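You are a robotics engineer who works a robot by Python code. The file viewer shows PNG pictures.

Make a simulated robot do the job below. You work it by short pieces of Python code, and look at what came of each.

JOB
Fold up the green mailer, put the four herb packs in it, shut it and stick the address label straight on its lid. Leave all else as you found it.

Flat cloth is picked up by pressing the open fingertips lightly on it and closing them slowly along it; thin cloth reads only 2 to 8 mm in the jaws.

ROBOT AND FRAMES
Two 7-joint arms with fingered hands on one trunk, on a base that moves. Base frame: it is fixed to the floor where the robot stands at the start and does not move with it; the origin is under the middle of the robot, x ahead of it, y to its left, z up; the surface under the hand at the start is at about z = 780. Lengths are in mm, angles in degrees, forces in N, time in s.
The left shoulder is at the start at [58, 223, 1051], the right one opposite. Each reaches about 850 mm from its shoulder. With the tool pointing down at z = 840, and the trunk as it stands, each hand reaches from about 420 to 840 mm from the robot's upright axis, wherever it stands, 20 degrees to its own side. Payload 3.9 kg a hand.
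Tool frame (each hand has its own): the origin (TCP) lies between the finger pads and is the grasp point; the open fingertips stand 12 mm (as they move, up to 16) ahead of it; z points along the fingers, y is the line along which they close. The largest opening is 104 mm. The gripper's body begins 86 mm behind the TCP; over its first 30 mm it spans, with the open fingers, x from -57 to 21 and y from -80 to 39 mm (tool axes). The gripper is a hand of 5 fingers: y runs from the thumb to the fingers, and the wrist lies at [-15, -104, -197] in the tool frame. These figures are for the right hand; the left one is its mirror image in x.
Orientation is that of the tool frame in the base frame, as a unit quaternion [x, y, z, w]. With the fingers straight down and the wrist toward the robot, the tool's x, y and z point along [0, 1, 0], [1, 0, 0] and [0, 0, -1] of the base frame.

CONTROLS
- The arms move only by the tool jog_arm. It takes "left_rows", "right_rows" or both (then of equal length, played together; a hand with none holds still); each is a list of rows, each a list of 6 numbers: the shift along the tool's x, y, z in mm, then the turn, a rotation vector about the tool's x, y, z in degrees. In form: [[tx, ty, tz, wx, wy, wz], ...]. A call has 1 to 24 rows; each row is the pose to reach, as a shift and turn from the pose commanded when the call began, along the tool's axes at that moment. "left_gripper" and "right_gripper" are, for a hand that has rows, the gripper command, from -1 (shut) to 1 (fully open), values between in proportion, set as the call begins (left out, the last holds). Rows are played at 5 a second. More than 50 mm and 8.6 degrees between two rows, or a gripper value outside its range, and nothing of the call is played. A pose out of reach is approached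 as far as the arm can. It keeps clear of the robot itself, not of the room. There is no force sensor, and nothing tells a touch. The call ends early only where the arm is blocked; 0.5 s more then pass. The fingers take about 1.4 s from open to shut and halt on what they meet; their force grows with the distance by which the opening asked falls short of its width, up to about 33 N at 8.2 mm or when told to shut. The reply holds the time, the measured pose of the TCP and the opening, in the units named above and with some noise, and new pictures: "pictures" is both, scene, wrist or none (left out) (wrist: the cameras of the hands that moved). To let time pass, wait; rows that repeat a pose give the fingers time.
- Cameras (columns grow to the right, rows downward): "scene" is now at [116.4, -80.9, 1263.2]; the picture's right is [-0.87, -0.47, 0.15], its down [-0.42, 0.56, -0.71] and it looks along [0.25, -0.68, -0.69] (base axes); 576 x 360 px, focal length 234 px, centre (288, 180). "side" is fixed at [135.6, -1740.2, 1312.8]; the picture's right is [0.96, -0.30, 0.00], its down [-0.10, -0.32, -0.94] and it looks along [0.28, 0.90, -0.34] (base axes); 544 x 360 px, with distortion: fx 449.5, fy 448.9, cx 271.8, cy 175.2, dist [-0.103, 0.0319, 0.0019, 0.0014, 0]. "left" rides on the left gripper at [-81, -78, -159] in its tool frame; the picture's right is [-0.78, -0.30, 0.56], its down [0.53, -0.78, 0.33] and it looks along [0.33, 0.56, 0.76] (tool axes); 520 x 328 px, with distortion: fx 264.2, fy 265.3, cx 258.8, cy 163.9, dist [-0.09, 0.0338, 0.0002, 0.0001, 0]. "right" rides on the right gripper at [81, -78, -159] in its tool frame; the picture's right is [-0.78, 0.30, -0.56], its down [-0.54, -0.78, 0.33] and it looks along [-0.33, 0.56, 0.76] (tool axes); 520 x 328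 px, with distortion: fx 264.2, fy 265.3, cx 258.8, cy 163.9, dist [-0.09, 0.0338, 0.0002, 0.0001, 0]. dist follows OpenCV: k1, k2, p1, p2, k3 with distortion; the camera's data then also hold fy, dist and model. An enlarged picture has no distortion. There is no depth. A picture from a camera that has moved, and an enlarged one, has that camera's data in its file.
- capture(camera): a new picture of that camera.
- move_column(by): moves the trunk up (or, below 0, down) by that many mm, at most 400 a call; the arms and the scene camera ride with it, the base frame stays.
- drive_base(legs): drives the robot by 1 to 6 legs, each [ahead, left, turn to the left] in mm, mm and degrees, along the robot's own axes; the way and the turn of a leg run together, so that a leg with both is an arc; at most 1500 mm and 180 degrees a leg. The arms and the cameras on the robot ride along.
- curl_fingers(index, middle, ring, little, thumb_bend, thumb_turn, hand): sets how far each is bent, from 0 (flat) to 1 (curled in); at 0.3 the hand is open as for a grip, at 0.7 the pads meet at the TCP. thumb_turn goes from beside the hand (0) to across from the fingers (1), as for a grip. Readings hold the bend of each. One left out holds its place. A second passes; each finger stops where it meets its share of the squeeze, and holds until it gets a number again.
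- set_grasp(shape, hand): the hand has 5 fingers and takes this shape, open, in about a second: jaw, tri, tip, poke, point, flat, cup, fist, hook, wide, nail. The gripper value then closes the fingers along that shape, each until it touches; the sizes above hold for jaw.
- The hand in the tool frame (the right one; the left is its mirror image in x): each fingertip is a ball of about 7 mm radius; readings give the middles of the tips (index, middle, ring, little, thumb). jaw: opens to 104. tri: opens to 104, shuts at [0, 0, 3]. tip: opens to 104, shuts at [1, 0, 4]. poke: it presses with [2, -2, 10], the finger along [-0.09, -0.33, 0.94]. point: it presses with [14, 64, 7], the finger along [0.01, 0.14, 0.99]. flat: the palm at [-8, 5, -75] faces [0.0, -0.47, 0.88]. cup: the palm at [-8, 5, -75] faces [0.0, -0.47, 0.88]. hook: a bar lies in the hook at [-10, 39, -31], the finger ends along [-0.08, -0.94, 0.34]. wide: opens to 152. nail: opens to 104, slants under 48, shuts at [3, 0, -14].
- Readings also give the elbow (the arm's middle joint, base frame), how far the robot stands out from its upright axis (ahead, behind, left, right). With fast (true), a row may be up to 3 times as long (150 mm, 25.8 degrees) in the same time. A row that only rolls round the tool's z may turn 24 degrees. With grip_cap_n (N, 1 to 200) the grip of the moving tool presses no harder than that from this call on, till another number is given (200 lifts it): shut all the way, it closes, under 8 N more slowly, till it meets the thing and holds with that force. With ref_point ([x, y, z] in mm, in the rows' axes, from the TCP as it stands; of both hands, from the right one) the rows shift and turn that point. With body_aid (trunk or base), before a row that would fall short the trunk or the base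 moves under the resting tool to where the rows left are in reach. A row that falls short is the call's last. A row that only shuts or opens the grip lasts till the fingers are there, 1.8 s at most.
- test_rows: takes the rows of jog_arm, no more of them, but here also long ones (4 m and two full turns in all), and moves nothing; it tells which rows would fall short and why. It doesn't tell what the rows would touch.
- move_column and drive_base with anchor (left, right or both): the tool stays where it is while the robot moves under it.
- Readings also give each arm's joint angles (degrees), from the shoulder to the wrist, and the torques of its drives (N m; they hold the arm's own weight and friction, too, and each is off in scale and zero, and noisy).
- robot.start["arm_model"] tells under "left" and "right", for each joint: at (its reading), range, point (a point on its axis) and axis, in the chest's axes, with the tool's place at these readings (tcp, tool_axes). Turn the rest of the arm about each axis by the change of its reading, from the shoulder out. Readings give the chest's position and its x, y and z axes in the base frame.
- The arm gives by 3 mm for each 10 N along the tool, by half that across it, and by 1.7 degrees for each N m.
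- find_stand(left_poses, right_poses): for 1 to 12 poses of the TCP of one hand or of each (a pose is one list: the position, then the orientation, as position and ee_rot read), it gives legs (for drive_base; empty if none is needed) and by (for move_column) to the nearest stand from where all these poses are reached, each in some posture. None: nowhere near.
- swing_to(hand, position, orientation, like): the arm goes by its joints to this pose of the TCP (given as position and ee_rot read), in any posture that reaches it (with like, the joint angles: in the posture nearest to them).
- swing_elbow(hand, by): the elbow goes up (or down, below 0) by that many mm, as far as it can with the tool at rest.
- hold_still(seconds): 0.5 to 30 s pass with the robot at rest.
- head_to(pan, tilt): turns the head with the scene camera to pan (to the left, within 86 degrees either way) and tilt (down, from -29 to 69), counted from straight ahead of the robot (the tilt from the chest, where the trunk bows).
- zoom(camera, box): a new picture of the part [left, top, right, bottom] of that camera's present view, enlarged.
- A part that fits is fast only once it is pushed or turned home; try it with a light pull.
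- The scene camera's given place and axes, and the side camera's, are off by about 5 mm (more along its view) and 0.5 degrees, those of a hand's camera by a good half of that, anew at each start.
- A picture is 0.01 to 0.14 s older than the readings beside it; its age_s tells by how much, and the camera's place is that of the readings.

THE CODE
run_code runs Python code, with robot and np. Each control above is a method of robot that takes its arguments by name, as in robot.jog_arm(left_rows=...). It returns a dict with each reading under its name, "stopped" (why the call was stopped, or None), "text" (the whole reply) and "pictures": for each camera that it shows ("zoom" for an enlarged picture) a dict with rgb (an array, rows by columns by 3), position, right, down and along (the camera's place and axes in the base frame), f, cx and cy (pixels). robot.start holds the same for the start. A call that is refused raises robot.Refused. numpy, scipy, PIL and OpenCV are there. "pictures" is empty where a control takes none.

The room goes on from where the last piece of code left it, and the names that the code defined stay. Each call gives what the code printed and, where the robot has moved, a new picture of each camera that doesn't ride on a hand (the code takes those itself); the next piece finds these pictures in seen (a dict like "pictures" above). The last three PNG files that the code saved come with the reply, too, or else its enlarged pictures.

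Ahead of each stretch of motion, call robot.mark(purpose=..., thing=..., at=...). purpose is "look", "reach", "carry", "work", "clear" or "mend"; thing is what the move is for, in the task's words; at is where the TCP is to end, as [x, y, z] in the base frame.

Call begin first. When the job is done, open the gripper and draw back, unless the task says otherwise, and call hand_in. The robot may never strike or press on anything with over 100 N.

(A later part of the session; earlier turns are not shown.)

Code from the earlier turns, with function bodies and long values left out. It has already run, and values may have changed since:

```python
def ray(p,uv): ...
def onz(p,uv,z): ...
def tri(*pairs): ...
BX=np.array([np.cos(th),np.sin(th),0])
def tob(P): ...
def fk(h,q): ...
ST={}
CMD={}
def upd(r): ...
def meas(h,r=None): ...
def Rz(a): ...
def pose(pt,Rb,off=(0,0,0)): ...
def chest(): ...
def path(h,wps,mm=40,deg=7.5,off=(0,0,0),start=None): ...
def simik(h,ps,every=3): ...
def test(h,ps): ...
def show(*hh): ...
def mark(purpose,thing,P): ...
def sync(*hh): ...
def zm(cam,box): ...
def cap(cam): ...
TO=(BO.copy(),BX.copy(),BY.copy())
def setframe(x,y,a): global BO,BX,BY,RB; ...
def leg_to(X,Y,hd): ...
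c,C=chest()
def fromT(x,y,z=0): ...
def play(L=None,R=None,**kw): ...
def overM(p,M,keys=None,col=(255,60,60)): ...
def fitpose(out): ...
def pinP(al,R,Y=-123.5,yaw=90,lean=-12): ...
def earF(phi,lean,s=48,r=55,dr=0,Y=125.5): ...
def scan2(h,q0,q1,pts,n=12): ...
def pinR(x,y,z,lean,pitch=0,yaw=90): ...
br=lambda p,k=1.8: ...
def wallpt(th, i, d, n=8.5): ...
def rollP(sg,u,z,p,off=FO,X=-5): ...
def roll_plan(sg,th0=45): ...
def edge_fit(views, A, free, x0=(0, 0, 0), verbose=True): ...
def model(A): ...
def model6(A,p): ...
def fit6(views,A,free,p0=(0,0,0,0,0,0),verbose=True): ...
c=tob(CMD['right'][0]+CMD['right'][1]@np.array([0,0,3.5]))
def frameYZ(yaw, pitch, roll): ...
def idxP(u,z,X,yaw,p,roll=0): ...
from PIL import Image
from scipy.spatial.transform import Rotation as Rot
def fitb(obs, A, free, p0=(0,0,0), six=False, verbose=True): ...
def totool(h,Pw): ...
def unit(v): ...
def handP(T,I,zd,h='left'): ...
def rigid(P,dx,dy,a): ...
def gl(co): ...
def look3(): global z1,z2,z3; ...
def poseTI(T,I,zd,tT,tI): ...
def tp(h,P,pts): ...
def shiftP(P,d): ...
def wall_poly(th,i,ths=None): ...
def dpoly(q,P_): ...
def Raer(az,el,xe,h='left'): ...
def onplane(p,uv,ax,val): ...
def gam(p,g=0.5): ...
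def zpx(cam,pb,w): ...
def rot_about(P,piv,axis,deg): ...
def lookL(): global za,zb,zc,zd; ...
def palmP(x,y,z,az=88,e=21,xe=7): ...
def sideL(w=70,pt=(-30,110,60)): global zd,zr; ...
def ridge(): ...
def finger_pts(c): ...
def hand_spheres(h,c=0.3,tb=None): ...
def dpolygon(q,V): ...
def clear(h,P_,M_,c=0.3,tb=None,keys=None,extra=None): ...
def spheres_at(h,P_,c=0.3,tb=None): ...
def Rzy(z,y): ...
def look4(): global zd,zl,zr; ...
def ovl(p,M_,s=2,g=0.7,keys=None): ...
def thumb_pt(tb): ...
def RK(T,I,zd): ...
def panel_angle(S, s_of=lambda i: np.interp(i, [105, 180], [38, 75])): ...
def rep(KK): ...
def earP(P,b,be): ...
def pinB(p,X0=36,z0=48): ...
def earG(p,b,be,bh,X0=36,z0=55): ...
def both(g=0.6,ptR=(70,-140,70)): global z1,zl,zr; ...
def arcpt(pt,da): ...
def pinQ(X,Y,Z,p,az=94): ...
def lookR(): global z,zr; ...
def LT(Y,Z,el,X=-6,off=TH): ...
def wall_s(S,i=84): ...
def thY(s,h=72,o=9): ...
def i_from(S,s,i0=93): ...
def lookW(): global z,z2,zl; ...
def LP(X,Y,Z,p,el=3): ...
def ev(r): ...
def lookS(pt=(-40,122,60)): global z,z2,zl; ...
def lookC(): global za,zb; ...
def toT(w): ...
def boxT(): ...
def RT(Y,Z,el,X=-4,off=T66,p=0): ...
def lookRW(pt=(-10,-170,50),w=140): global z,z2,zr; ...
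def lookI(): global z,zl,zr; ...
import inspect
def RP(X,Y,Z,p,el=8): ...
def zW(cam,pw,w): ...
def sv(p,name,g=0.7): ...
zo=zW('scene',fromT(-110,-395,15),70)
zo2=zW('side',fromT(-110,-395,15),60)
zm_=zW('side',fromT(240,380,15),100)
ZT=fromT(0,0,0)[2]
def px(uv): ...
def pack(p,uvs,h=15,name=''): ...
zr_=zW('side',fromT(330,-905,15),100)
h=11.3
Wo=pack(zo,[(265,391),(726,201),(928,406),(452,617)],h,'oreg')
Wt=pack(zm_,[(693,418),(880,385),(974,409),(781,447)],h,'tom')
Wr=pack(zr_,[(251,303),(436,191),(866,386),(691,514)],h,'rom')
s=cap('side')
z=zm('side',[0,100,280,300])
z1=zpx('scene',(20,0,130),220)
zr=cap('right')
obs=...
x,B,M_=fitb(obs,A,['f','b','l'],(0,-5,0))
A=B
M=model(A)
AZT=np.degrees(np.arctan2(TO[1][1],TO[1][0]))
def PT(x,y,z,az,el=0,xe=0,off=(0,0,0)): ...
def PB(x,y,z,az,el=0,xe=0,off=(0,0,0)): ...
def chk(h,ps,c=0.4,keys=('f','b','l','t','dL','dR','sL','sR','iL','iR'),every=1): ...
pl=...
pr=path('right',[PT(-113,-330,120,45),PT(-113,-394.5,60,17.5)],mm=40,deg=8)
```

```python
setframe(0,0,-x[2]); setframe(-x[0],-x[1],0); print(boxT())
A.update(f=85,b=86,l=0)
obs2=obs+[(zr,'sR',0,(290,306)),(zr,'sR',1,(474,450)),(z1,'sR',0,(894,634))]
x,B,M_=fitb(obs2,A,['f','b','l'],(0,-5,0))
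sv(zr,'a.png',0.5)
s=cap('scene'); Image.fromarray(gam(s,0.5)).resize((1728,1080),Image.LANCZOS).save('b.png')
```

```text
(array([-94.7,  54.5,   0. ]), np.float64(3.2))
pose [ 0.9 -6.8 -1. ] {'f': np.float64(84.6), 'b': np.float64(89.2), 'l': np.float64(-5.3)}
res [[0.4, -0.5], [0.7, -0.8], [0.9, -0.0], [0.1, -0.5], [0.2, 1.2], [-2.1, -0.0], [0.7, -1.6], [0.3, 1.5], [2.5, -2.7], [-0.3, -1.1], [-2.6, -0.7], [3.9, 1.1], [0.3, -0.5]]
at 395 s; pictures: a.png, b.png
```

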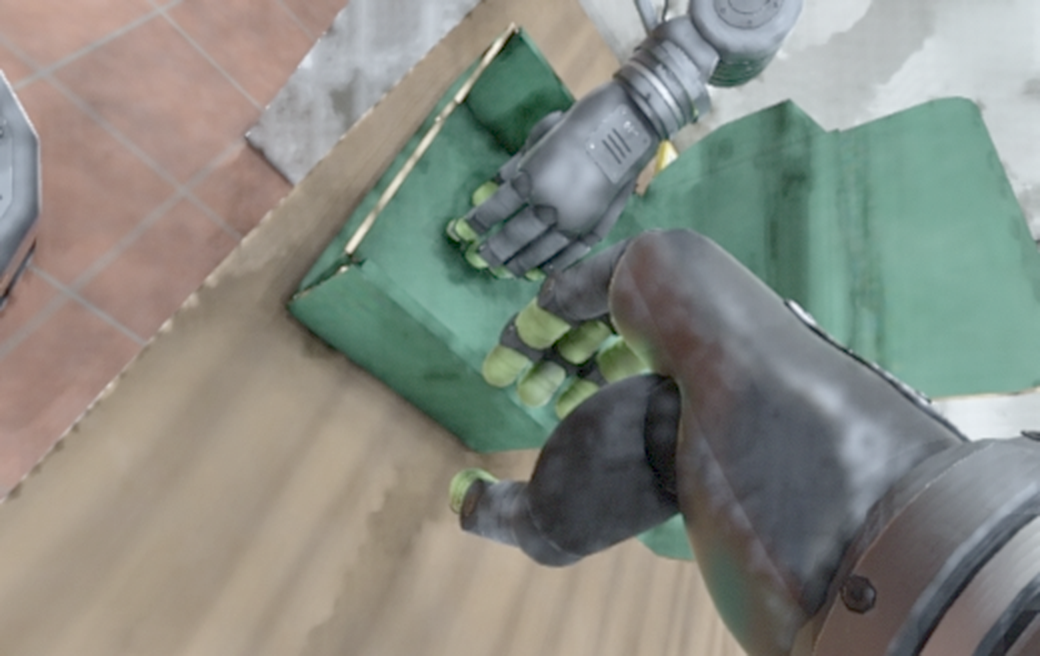

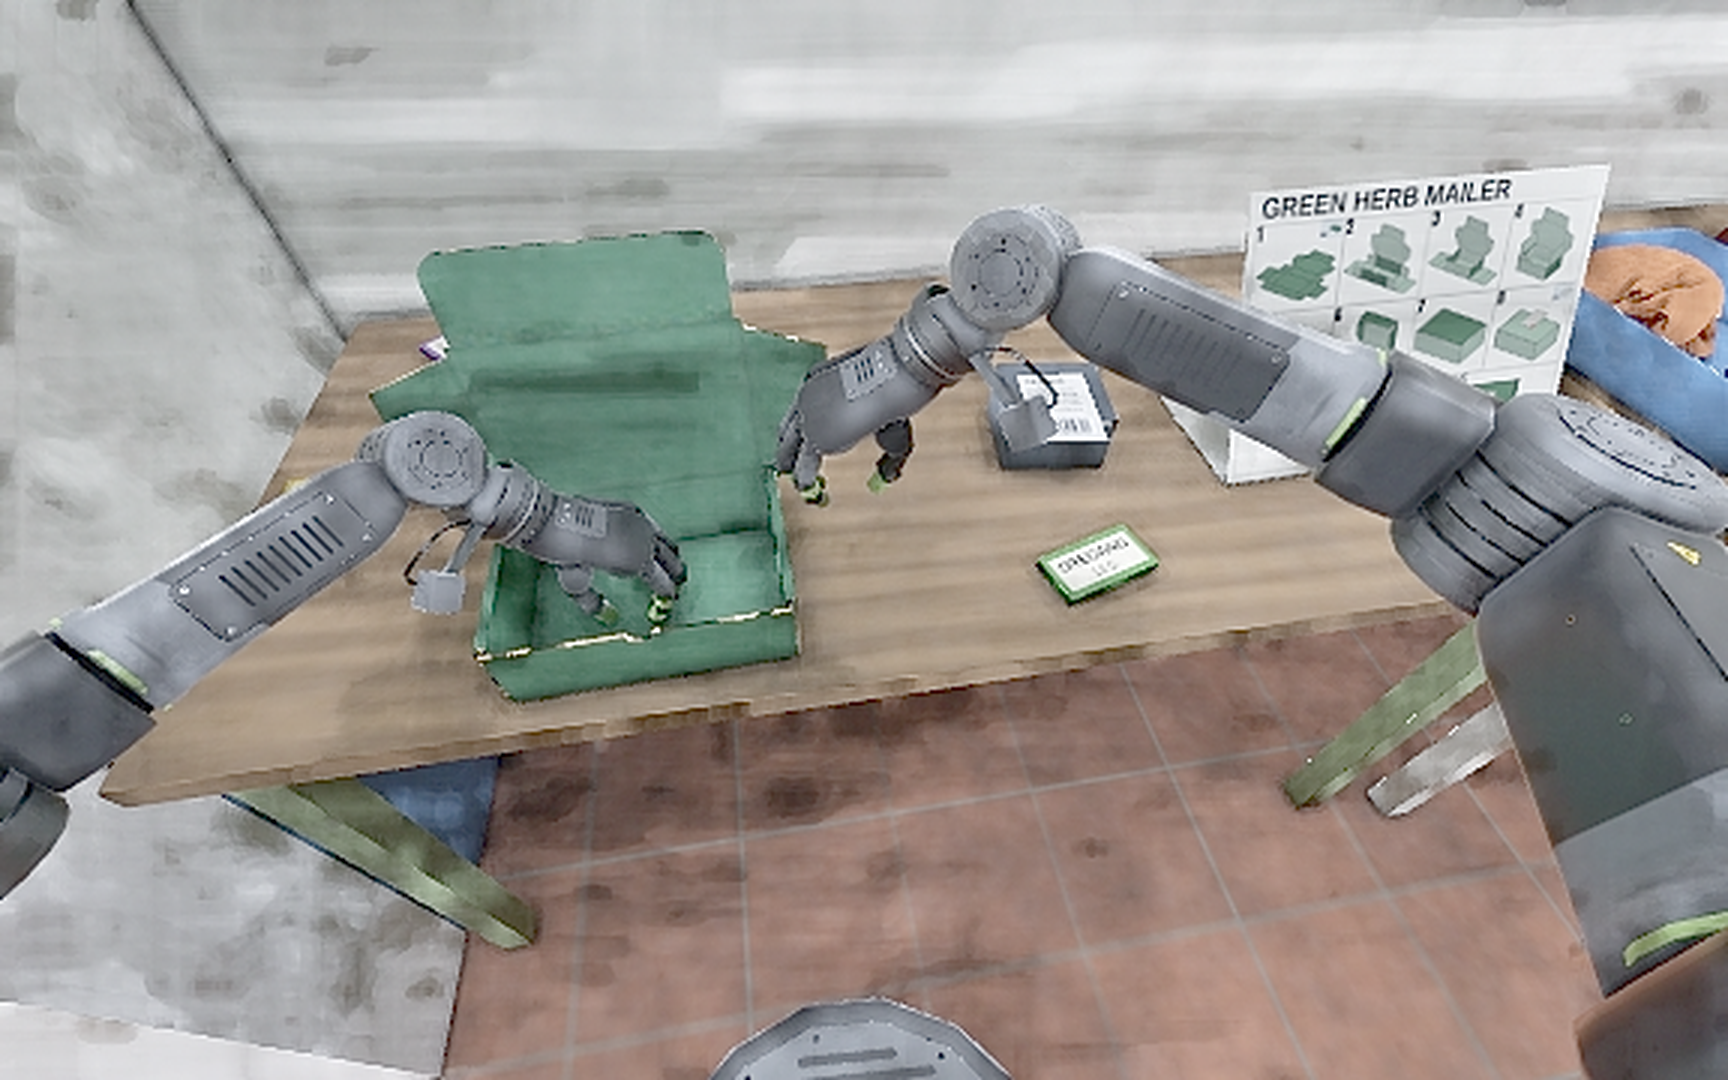

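```python
setframe(*x[:3]); A=B; M=model(A); print(boxT())
p3=lambda uv:(np.array(uv)+0.5)/3-0.5
for n,uv in [('legL',(520,947)),('legL2',(538,925)),('legR',(1296,808)),('legR2',(1286,785)),('leg2',(1390,817)),('part',(443,1075)),('bin',(490,860))]:
    print(n,toT(onz(s,p3(uv),0)).round())
for zz in (150,250,350,700,900): print(zz,toT(onz(s,p3((870,998)),zz)).round(),toT(onz(s,p3((715,1075)),zz)).round(),toT(onz(s,p3((1010,1075)),zz)).round())
sd=cap('side')
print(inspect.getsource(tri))
print('side cam',toT(sd['position']),'scene',toT(s['position']))
for n,a,b in [('cardTL',(1252,194),(703,367)),('cardTR',(1610,165),(560,545))]:
    print(n,tri([(s,p3(a)),(sd,p3(b))]))
c,C=chest()
for h in('left','right'):
    _,_,pts,_=fk(h,ST[h+'_joint angles']); print(h,[toT(c+C@p).round() for p in pts])
```

```text
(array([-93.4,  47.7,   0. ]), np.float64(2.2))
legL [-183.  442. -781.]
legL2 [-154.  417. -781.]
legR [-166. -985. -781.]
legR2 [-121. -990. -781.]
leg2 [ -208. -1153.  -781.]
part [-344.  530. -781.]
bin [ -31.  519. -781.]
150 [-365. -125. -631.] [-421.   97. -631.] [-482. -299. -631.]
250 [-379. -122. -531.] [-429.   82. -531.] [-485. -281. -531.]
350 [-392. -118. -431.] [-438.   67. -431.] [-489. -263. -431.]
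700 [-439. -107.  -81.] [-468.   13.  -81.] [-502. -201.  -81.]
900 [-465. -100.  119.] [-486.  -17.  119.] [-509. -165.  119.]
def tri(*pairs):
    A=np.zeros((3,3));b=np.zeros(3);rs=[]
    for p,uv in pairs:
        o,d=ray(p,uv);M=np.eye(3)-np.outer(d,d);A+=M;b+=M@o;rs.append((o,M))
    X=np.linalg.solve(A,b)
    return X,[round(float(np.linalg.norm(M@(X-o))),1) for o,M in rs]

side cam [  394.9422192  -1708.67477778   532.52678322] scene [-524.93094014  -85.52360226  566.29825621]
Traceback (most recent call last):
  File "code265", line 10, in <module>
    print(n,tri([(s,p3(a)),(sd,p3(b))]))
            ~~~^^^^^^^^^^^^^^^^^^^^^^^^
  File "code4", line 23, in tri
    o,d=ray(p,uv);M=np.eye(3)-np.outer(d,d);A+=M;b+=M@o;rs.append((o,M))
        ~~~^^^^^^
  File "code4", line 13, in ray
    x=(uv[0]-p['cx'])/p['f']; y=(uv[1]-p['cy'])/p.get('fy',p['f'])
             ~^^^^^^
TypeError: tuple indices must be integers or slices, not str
at 395 s; pictures: none, as the robot has not moved
```

```python
zc=zm('side',[100,100,280,300]); sv(zc,'a.png',0.8)
for n,a,b in [('cardTL',(1252,194),(703,367)),('cardTR',(1610,165),(560,545))]:
    X,e=tri((s,p3(a)),(sd,p3(b))); print(n,toT(X).round(),e)
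c,C=chest()
for h in('left','right'):
    _,_,pts,_=fk(h,ST[h+'_joint angles']); print(h,[toT(c+C@p).round() for p in pts])
# robot outline from the side camera, on planes through the robot
for n,uv,Y in [('hip front far',(316,380),60),('hip front near',(250,420),-200),('chest front far',(338,250),100),('chest low',(320,330),100),('thigh',(270,450),30),('base near',(130,825),-330)]:
    o,d=ray(sd,p3(uv)); oT=toT(o); dT=toT(o+d)-oT; print(n,(oT+dT*(Y-oT[1])/dT[1]).round())
for n,P in [('tom',PT(367,325,12,-46)),('tom25',PT(367,325,14,-46,20)),('manz',PT(108,402,12,3))]:
    r=robot.find_stand(left_poses=[list(P[0])+list(Rot.from_matrix(P[1]).as_quat())]); print(n,r['text'][:300])
P=PT(331,-893,12,57); r=robot.find_stand(right_poses=[list(P[0])+list(Rot.from_matrix(P[1]).as_quat())]); print(r['text'][:300])
```

```text
cardTL [ 129. -580.  264.] [0.3, 0.3]
cardTR [  145. -1011.   260.] [3.4, 3.4]
left [array([-593.,   84.,  359.]), array([-588.,  153.,  359.]), array([-522.,  215.,  321.]), array([-353.,  345.,  234.]), array([-265.,  301.,  222.]), array([-102.,  177.,  213.]), array([-99., 144., 169.])]
right [array([-613., -223.,  360.]), array([-617., -292.,  360.]), array([-537., -347.,  344.]), array([-339., -458.,  310.]), array([-261., -397.,  320.]), array([-130., -242.,  348.]), array([-122., -209.,  305.])]
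hip front far [-605.   60.   76.]
hip front near [-558. -200.   88.]
chest front far [-569.  100.  260.]
chest low [-611.  100.  142.]
thigh [-677.   30.  -24.]
base near [-751. -330. -451.]
tom legs: [[300.0, 225.0, 0.0], [0.0, 0.0, -30.0]]
by: 0.0
tom25 legs: [[375.0, 225.0, 0.0]]
by: 0.0
manz legs: [[150.0, 75.0, 0.0]]
by: 0.0
legs: [[450.0, -525.0, 0.0], [0.0, 0.0, 15.0]]
by: 0.0
at 395 s; pictures: scene, side, a.png
```

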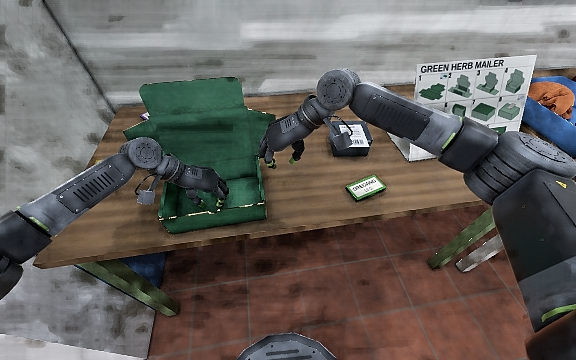

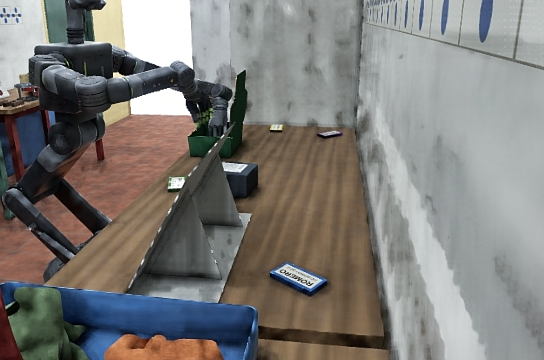

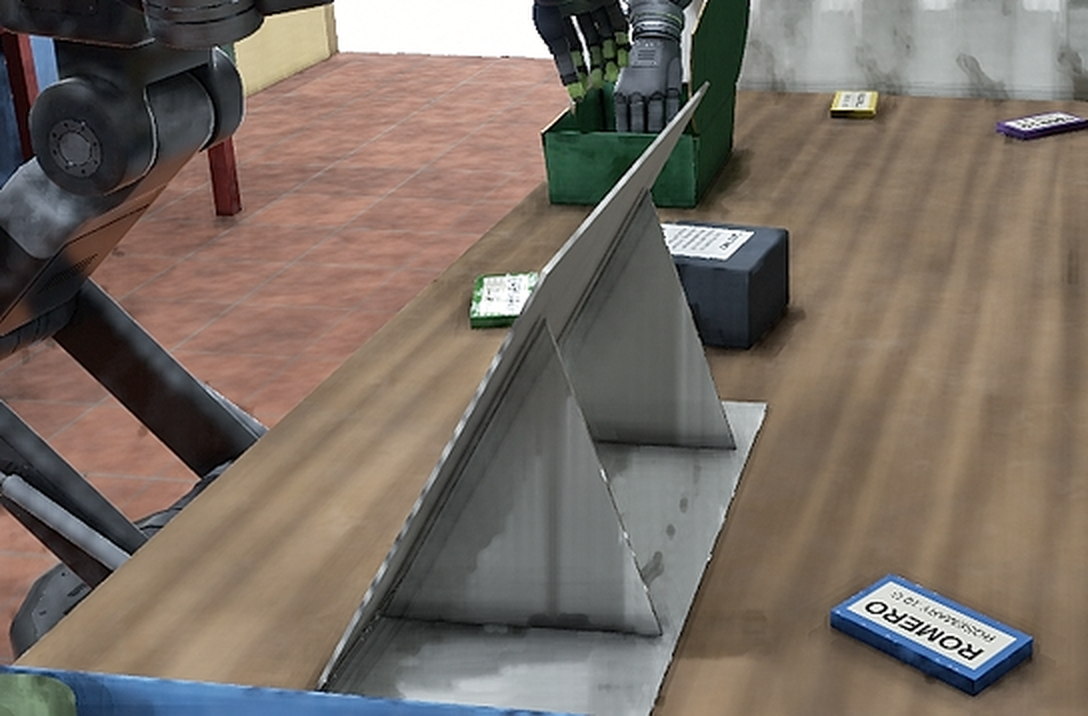

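```python
print(tob(CMD['left'][0]))
pl=path('left',[PB(-15,26,60,-89),PB(-24,62,125,-80),PB(-15,215,130,-45),PT(10,360,110,-12),PT(44,404,70,3)],mm=45,deg=8)
pr=path('right',[PT(-113,-330,120,45),PT(-113,-394.5,55,17.5)],mm=40,deg=6)
chk('left',pl); chk('right',pr); simik('left',pl,3)
mark('reach','oregano and manzanilla packs',pr[-1])
r=play(L=pl[:3],R=pr[:3],rg=0.62,grip_cap_n=12)
r=play(L=pl[3:],R=pr[3:],lg=0.62,grip_cap_n=12)
show()
zl=cap('left'); zr=cap('right'); sv(zl,'a.png'); sv(zr,'b.png')
z1=zpx('scene',(20,0,100),220); sv(z1,'c.png')
```

```text
[-15.29498726  24.54864136   7.        ]
0 [ 64.  43. -66.  82.  98. -66. -57.] 0.0 elbow [-247.  310.  241.] wrist [ -4. 130. 231.]
3 [ 70.  52. -63.  92. 100. -70. -41.] 0.0 elbow [-265.  351.  282.] wrist [-27. 167. 322.]
6 [ 67.  66. -61.  96.  97. -62. -29.] 0.0 elbow [-322.  400.  300.] wrist [-59. 251. 325.]
9 [ 67.  70. -62.  90.  91. -57. -17.] 0.0 elbow [-342.  413.  310.] wrist [-56. 313. 322.]
12 [ 73.  58. -63.  63.  81. -56.  -7.] 0.0 elbow [-284.  373.  299.] wrist [ 18. 348. 307.]
14 [ 73.  50. -65.  46.  74. -50.   0.] 0.0 elbow [-255.  342.  288.] wrist [ 47. 364. 267.]
left tcp [151.9 348.5  69.5] meas-cmd [ 0.7 -2.2 -0.5] rot [-0.   0.2  0.2] gap 85.8 q [ 72.  50. -63.  47.  73. -51.   0.] elbow [-258.  337.  286.]
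   tips [[200.6, 343.1, 65.7], [200.6, 360.0, 65.2], [201.7, 375.9, 70.1], [201.4, 392.7, 84.2], [103.0, 347.0, 66.5]] bend [0.38, 0.38, 0.38, 0.38, 0.37, 0.98]
right tcp [ -37.7 -440.7   55.6] meas-cmd [-0.8  0.4  0.6] rot [0.2 0.1 0.1] gap 85.9 q [ 72.  61. -80.  97.  67. -47.  20.] elbow [-405. -619.  299.]
   tips [[7.9, -421.6, 51.6], [12.6, -438.4, 51.6], [17.3, -453.6, 55.5], [21.6, -468.6, 71.1], [-85.9, -453.8, 53.3]] bend [0.38, 0.38, 0.38, 0.38, 0.37, 0.98]
at 399 s; pictures: scene, side, a.png, b.png, c.png
```

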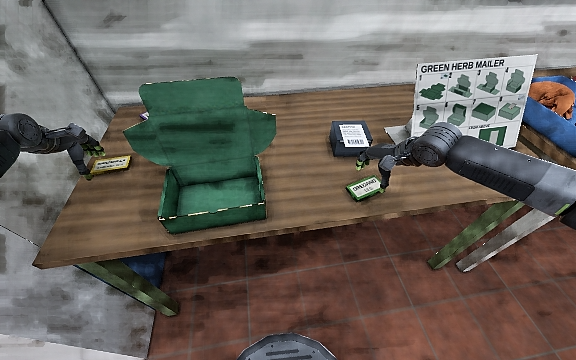

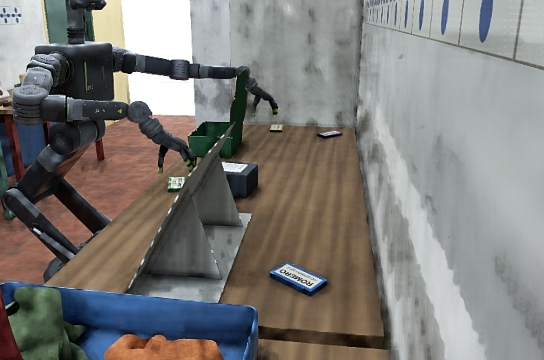

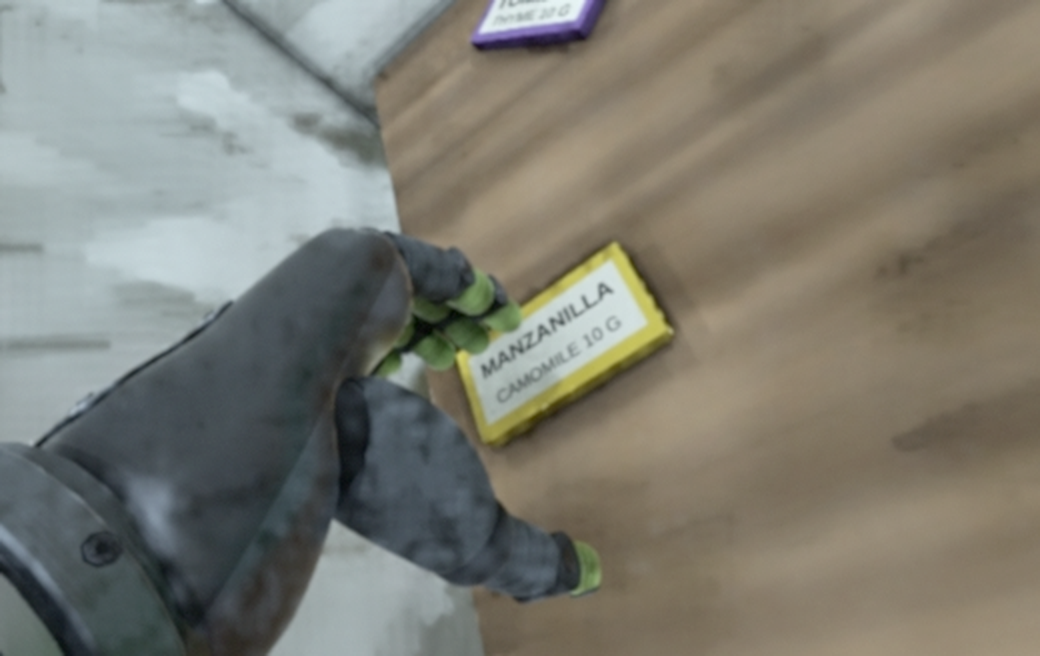

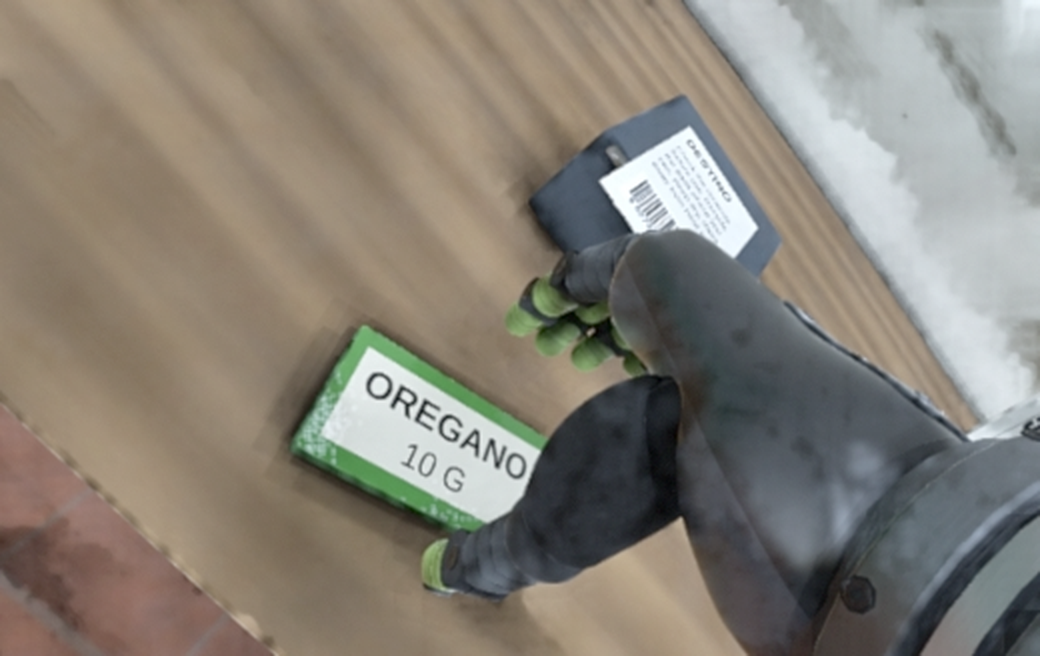

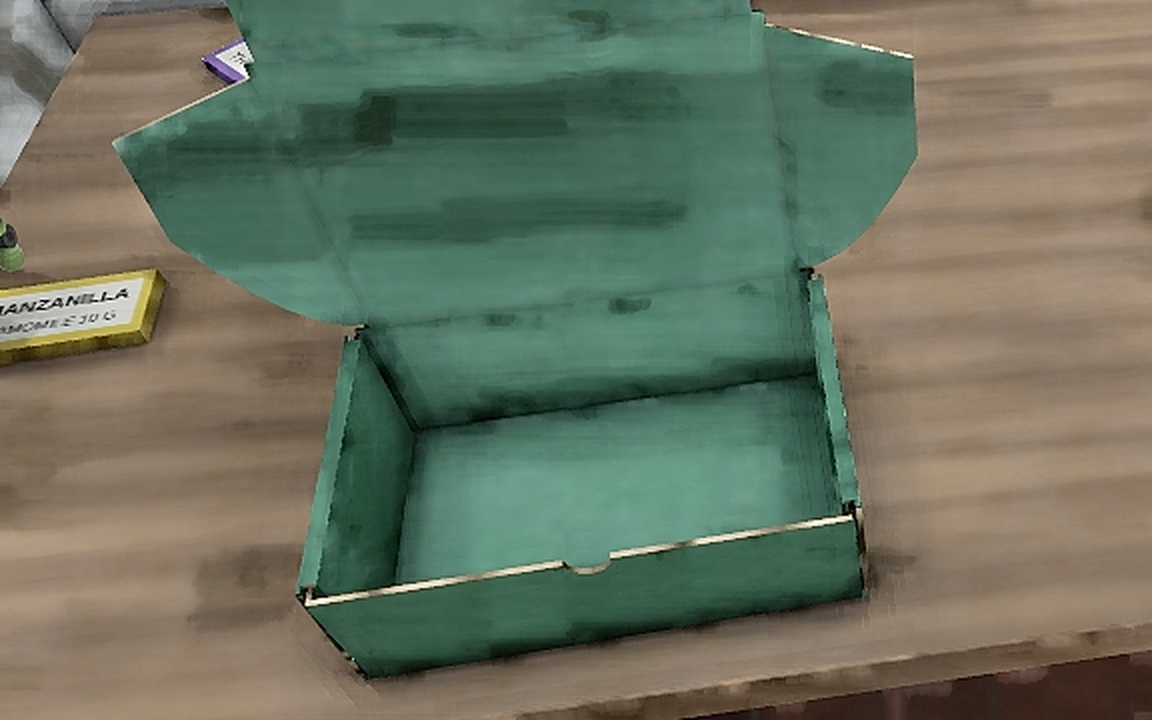

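```python
h=11.3
print([toT(onz(zr,px(uv),ZT+h)).round(1) for uv in [(364,325),(292,443),(545,435),(460,529)]],[toT(w).round(1) for w in Wo])
Wm2=pack(zl,[(484,437),(455,358),(614,242),(672,327)],h,'manz')
print([toT(onz(zl,px(uv),ZT+h)).round(1) for uv in [(472,40),(580,25)]],[toT(w).round(1) for w in Wt])
zs=zW('scene',fromT(108,402,11),70); sv(zs,'a.png')
zd=zpx('right',tob(fromT(40,-400,65)),150); sv(zd,'b.png',0.9)
```

```text
[array([-100.3, -331.9,   11.3]), array([-155.3, -348.3,   11.3]), array([ -68.3, -428.4,   11.3]), array([-131.8, -421.4,   11.3])] [array([-103.1, -334.6,   11.3]), array([ -70.4, -438.6,   11.3]), array([-125. , -455.7,   11.3]), array([-158.1, -351.2,   11.3])]
manz T centre [105.6 406.3  11.3] sides [ 53.1 111.   58.4 110.9] long axis az(T) -86.4 short 7.2 box [212.9 350.5  11.3]
[array([384.9, 384.9,  11.3]), array([307.1, 311.1,  11.3])] [array([307.9, 309.9,  11.3]), array([386.2, 379.4,  11.3]), array([426.9, 342.8,  11.3]), array([346.9, 266.9,  11.3])]
at 399 s; pictures: a.png, b.png
```

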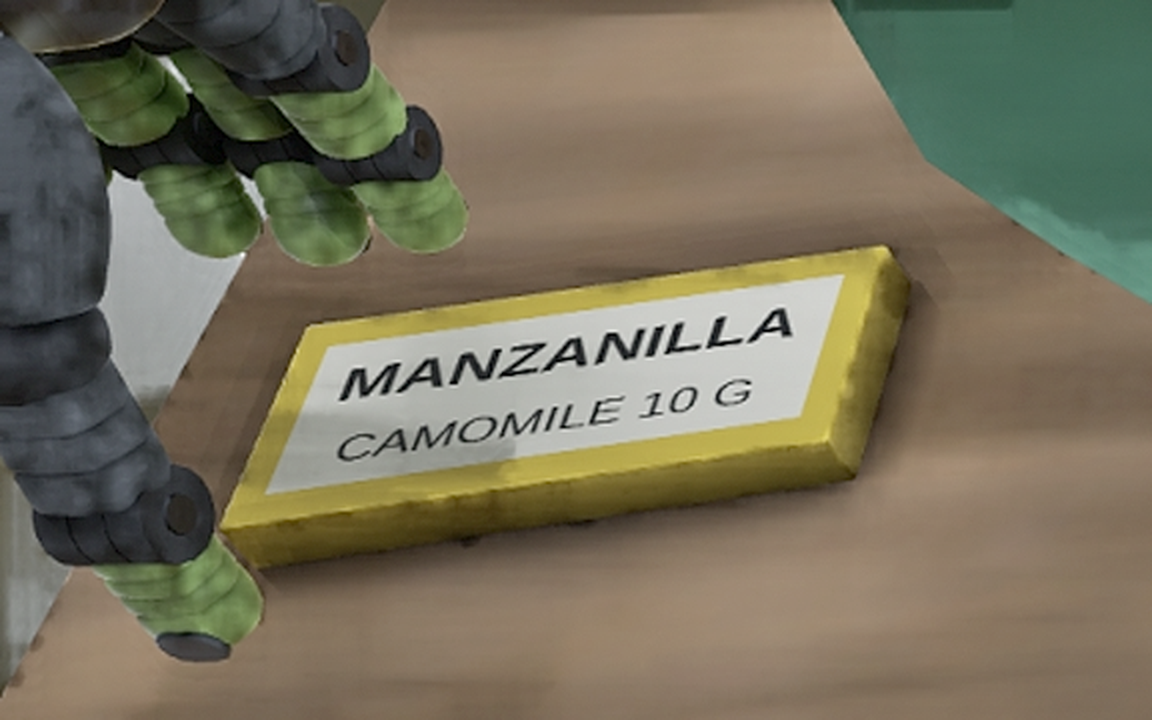

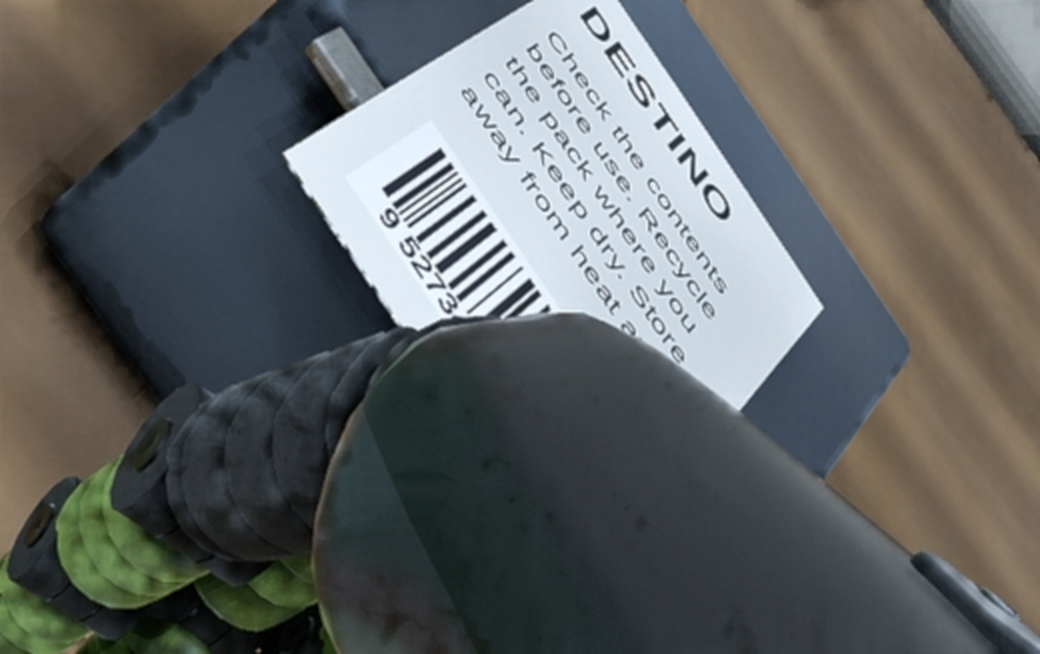

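```python
Wm3=pack(zs,[(221,527),(308,324),(886,245),(829,441)],11.3,'manz scene')
ZD1=zd; ZRD1=zr
G=PT(-112,-392,12,17.5)
mark('reach','oregano pack',G)
r=play(R=path('right',[PT(-112,-392,24,17.5),G],mm=25))
r=play(R=[G]*3,rg=-0.2,grip_cap_n=12)
show('right')
mark('carry','oregano pack',PT(-118,-380,70,22))
r=play(R=path('right',[PT(-112,-392,25,17.5),PT(-118,-380,70,22)],mm=25))
show('right'); zr=cap('right'); sv(zr,'a.png')
```

```text
manz scene T centre [104.9 404.7  11.3] sides [ 57.5 109.4  57.9 109.6] long axis az(T) -86.2 short 4.5 box [212.1 349.   11.3]
right tcp [ -36.1 -437.7   12.3] meas-cmd [-0.3  0.9  0.3] rot [0.2 0.1 0.1] gap 50.5 q [ 67.  59. -81.  94.  63. -42.  21.] elbow [-400. -609.  278.]
   tips [[-8.5, -424.1, 8.1], [-3.1, -439.9, 8.4], [1.6, -456.8, 12.1], [1.2, -471.5, 24.4], [-70.8, -447.3, 9.5]] bend [0.52, 0.52, 0.52, 0.57, 0.5, 1.0]
right tcp [ -40.7 -428.    70.8] meas-cmd [ 0.6 -1.6  0.8] rot [ 0.2  0.1 -0.2] gap 50.2 q [ 74.  62. -80.  99.  70. -48.  16.] elbow [-401. -618.  304.]
   tips [[-14.2, -412.5, 66.6], [-7.7, -427.9, 66.9], [-1.7, -444.3, 70.6], [-1.0, -459.1, 82.9], [-74.6, -440.2, 68.0]] bend [0.52, 0.52, 0.52, 0.57, 0.5, 1.0]
at 403 s; pictures: scene, side, a.png
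```

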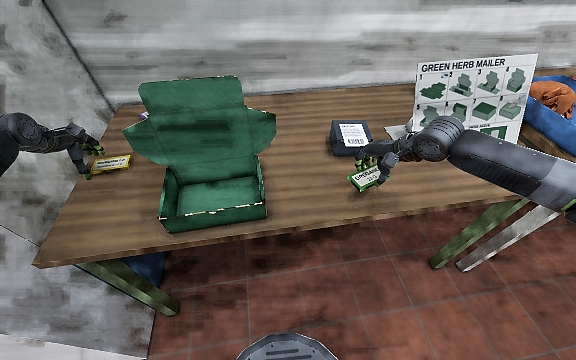

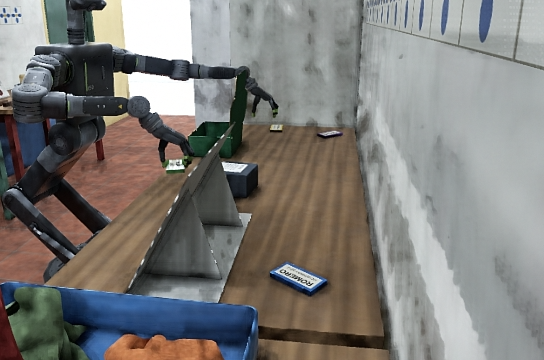

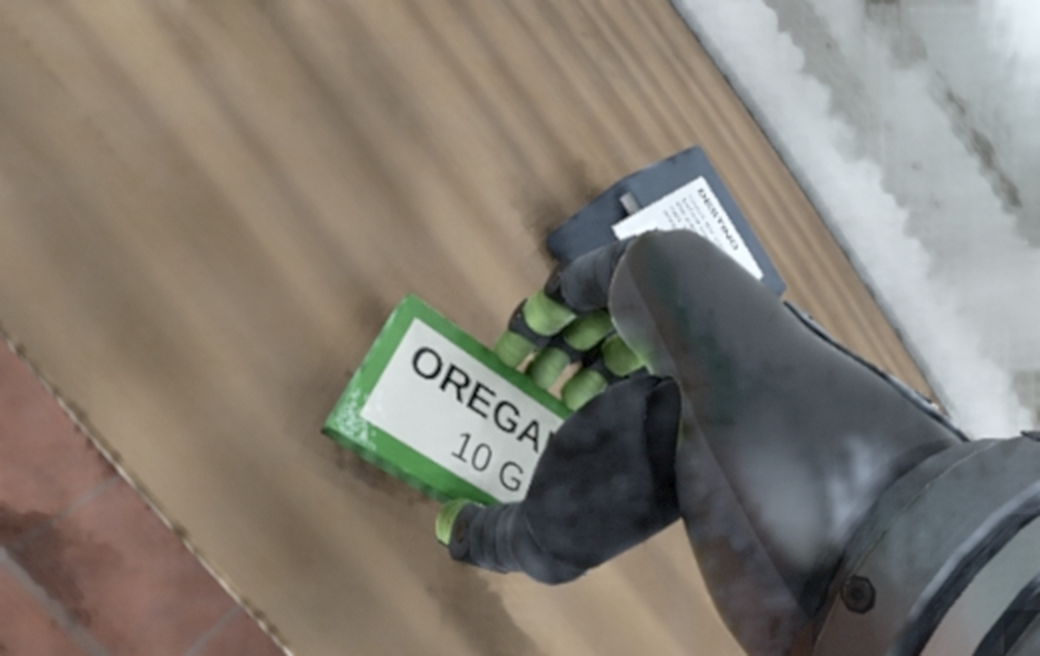

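```python
def inhand(p,h,uvs,zt=0.7):
    P,R=meas(h); out=[]
    for uv in uvs:
        o,d=ray(p,px(uv)); o=R.T@(o-P); d=R.T@d; out.append((o+d*(zt-o[2])/d[2]).round(1))
    return out
print(inhand(zr,'right',[(410,293),(322,430),(565,405),(480,503)]))
def robT():
    x,y,hd=ST['robot x, y, heading']; return (*toT([x,y,0])[:2].round(1),round(hd-AZT,1))
def legT(X,Y,hd):
    w=tob(fromT(X,Y,0)); return leg_to(w[0],w[1],hd+AZT-np.degrees(np.arctan2(BX[1],BX[0])))
print(robT(),legT(-573,-71,-3.7))
mark('reach','manzanilla pack',PT(105,404,70,3))
r=upd(robot.drive_base(legs=[legT(-573,-71,-3.7)])); sync('left','right'); print(r['stopped'],robT(),toT(CMD['left'][0]),toT(CMD['right'][0]))
zl=cap('left'); sv(zl,'a.png'); z1=zpx('scene',(20,0,80),240); sv(z1,'c.png')
```

```text
[array([53.6, 25.8,  0.7]), array([ 56.9, -32.3,   0.7]), array([-22.7,  22.6,   0.7]), array([ -1.2, -28.8,   0.7])]
(np.float64(-633.8), np.float64(-70.8), np.float64(-3.7)) [60.71553657850653, 3.6981094071625913, 0.0]
None (np.float64(-571.2), np.float64(-69.1), np.float64(-3.7)) [106.22814438 401.34148189  70.9       ] [ -57.03988434 -382.66859508   71.9       ]
at 405 s; pictures: scene, side, a.png, c.png
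```

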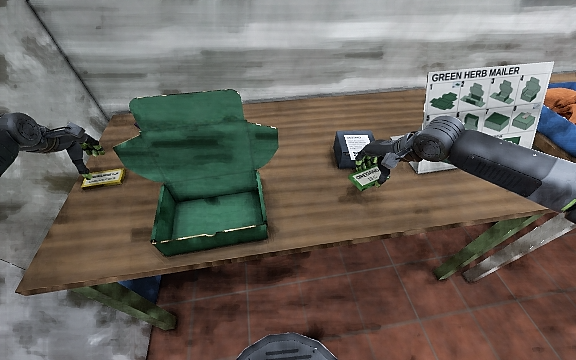

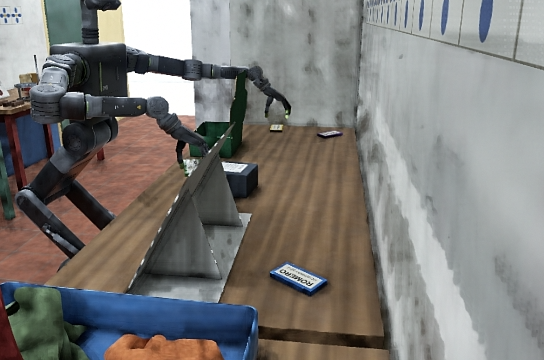

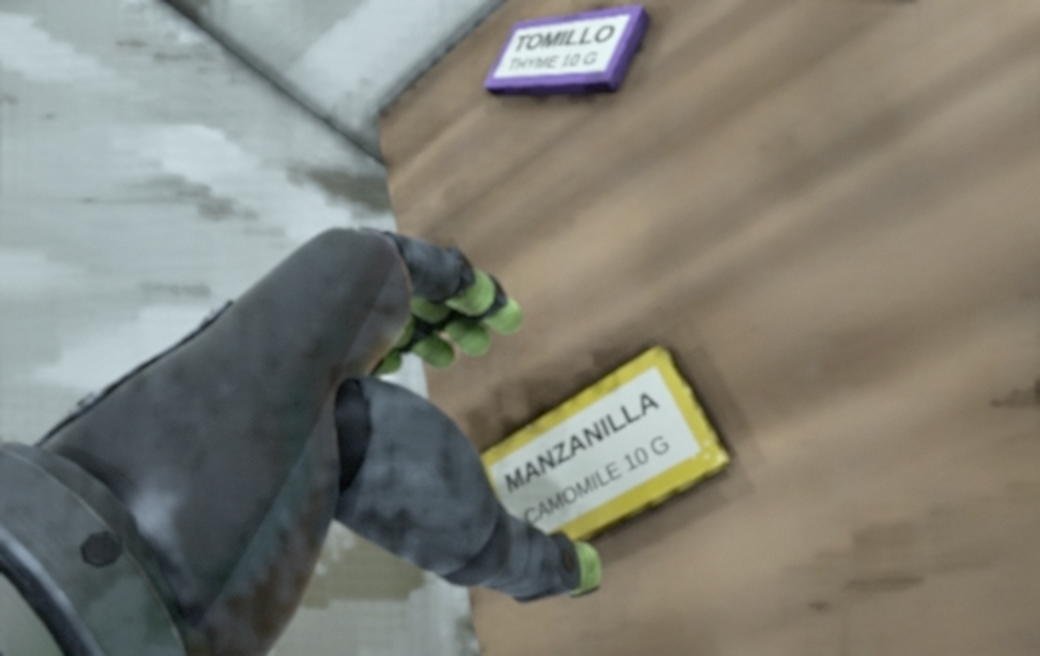

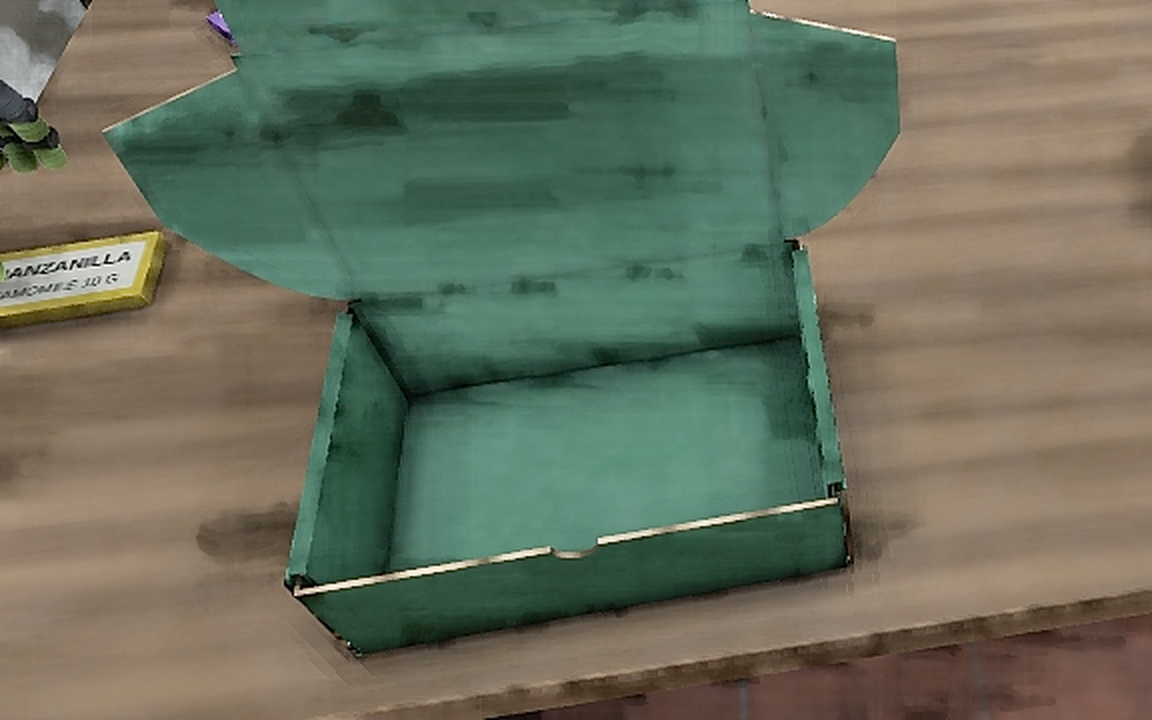

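```python
print([toT(onz(zl,px(uv),ZT+11.3)).round(1) for uv in [(657,346),(728,460),(481,456)]],[toT(w).round(1) for w in Wm3])
Wt2=pack(zl,[(484,85),(515,23),(642,4),(610,81)],11.3,'tom')
GL=PT(105.5,405,12,4)
pl=path('left',[PT(105.5,405,26,4),GL],mm=12)
pr=path('right',[PT(-80,-310,115,40),PB(-10,-170,125,70),PB(-2,-42,115,90)],mm=45,deg=8)
pd=path('right',[PB(-2,-42,40,90),PB(-2,-42,15.5,90)],mm=30,start=pr[-1])
chk('right',pr+pd,0.5); simik('right',pr+pd,3); simik('left',pl,2); print(len(pl),len(pr))
```

```text
[array([137.9, 355.3,  11.3]), array([ 79.8, 348.7,  11.3]), array([130. , 461. ,  11.3])] [array([ 72.6, 457.1,  11.3]), array([129.9, 461.5,  11.3]), array([137.3, 352.3,  11.3]), array([ 79.7, 347.8,  11.3])]
tom T centre [366.5 328.8  11.3] sides [ 56.2 109.4  58.4 111.6] long axis az(T) -137.3 short -45.6 box [470.6 262.9  11.3]
14 [ -2. -42.  16.] {'Z': (4, 5)}
0 [ 76.  61. -80. 101.  74. -49.  10.] 0.0 elbow [-337. -616.  308.] wrist [ -75. -466.  284.]
3 [ 79.  54. -79. 105.  82. -54.  -1.] 0.0 elbow [-301. -596.  310.] wrist [ -67. -404.  314.]
6 [ 81.  39. -79. 100.  88. -58. -11.] 0.0 elbow [-235. -540.  303.] wrist [ -41. -308.  320.]
9 [ 81.  18. -80.  85.  94. -62. -28.] 0.0 elbow [-174. -439.  293.] wrist [  -2. -190.  316.]
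12 [ 77.  10. -81.  74.  94. -60. -39.] 0.0 elbow [-167. -391.  265.] wrist [  13. -146.  262.]
14 [ 72.   9. -83.  71.  93. -57. -43.] 0.0 elbow [-174. -384.  240.] wrist [  13. -146.  213.]
0 [ 71.  50. -63.  47.  73. -50.   1.] 0.0 elbow [-193.  339.  279.] wrist [109. 359. 257.]
2 [ 69.  49. -63.  45.  73. -47.   0.] 0.0 elbow [-192.  334.  270.] wrist [108. 361. 234.]
4 [ 68.  48. -63.  42.  74. -45.  -1.] 0.0 elbow [-190.  329.  263.] wrist [108. 361. 216.]
5 [ 67.  47. -63.  41.  74. -45.  -2.] 0.0 elbow [-189.  327.  260.] wrist [108. 361. 209.]
6 11
at 405 s; pictures: none, as the robot has not moved
```

```python
mark('carry','oregano pack',pd[-1])
r=play(L=pl,R=pr+pd)
r=play(L=[GL]*2,R=[pd[-1]]*2,lg=-0.2,grip_cap_n=12)
show()
zr=cap('right'); sv(zr,'a.png'); zl=cap('left'); sv(zl,'b.png'); z1=zpx('scene',(0,0,40),200); sv(z1,'c.png')
```

```text
left tcp [212.8 348.1  11.3] meas-cmd [ 0.  -1.1 -0.7] rot [-0.  -0.3 -0.2] gap 50.7 q [ 67.  47. -62.  41.  74. -44.  -2.] elbow [-192.  322.  260.]
   tips [[244.1, 342.5, 7.3], [243.0, 360.2, 7.5], [242.6, 377.1, 11.5], [238.7, 390.6, 23.4], [177.1, 347.2, 7.8]] bend [0.51, 0.51, 0.52, 0.56, 0.5, 1.0]
right tcp [ -2.1 -42.2  15.4] meas-cmd [-0.1 -0.2 -0.1] rot [ 0.2 -0.3  0.3] gap 50.1 q [ 72.   9. -82.  71.  92. -57. -43.] elbow [-177. -387.  237.]
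   tips [[-7.6, -11.7, 11.7], [8.5, -11.3, 12.8], [25.3, -11.9, 15.2], [40.2, -15.0, 27.9], [-2.2, -78.9, 12.5]] bend [0.52, 0.52, 0.52, 0.57, 0.5, 1.0]
at 410 s; pictures: scene, side, a.png, b.png, c.png
```

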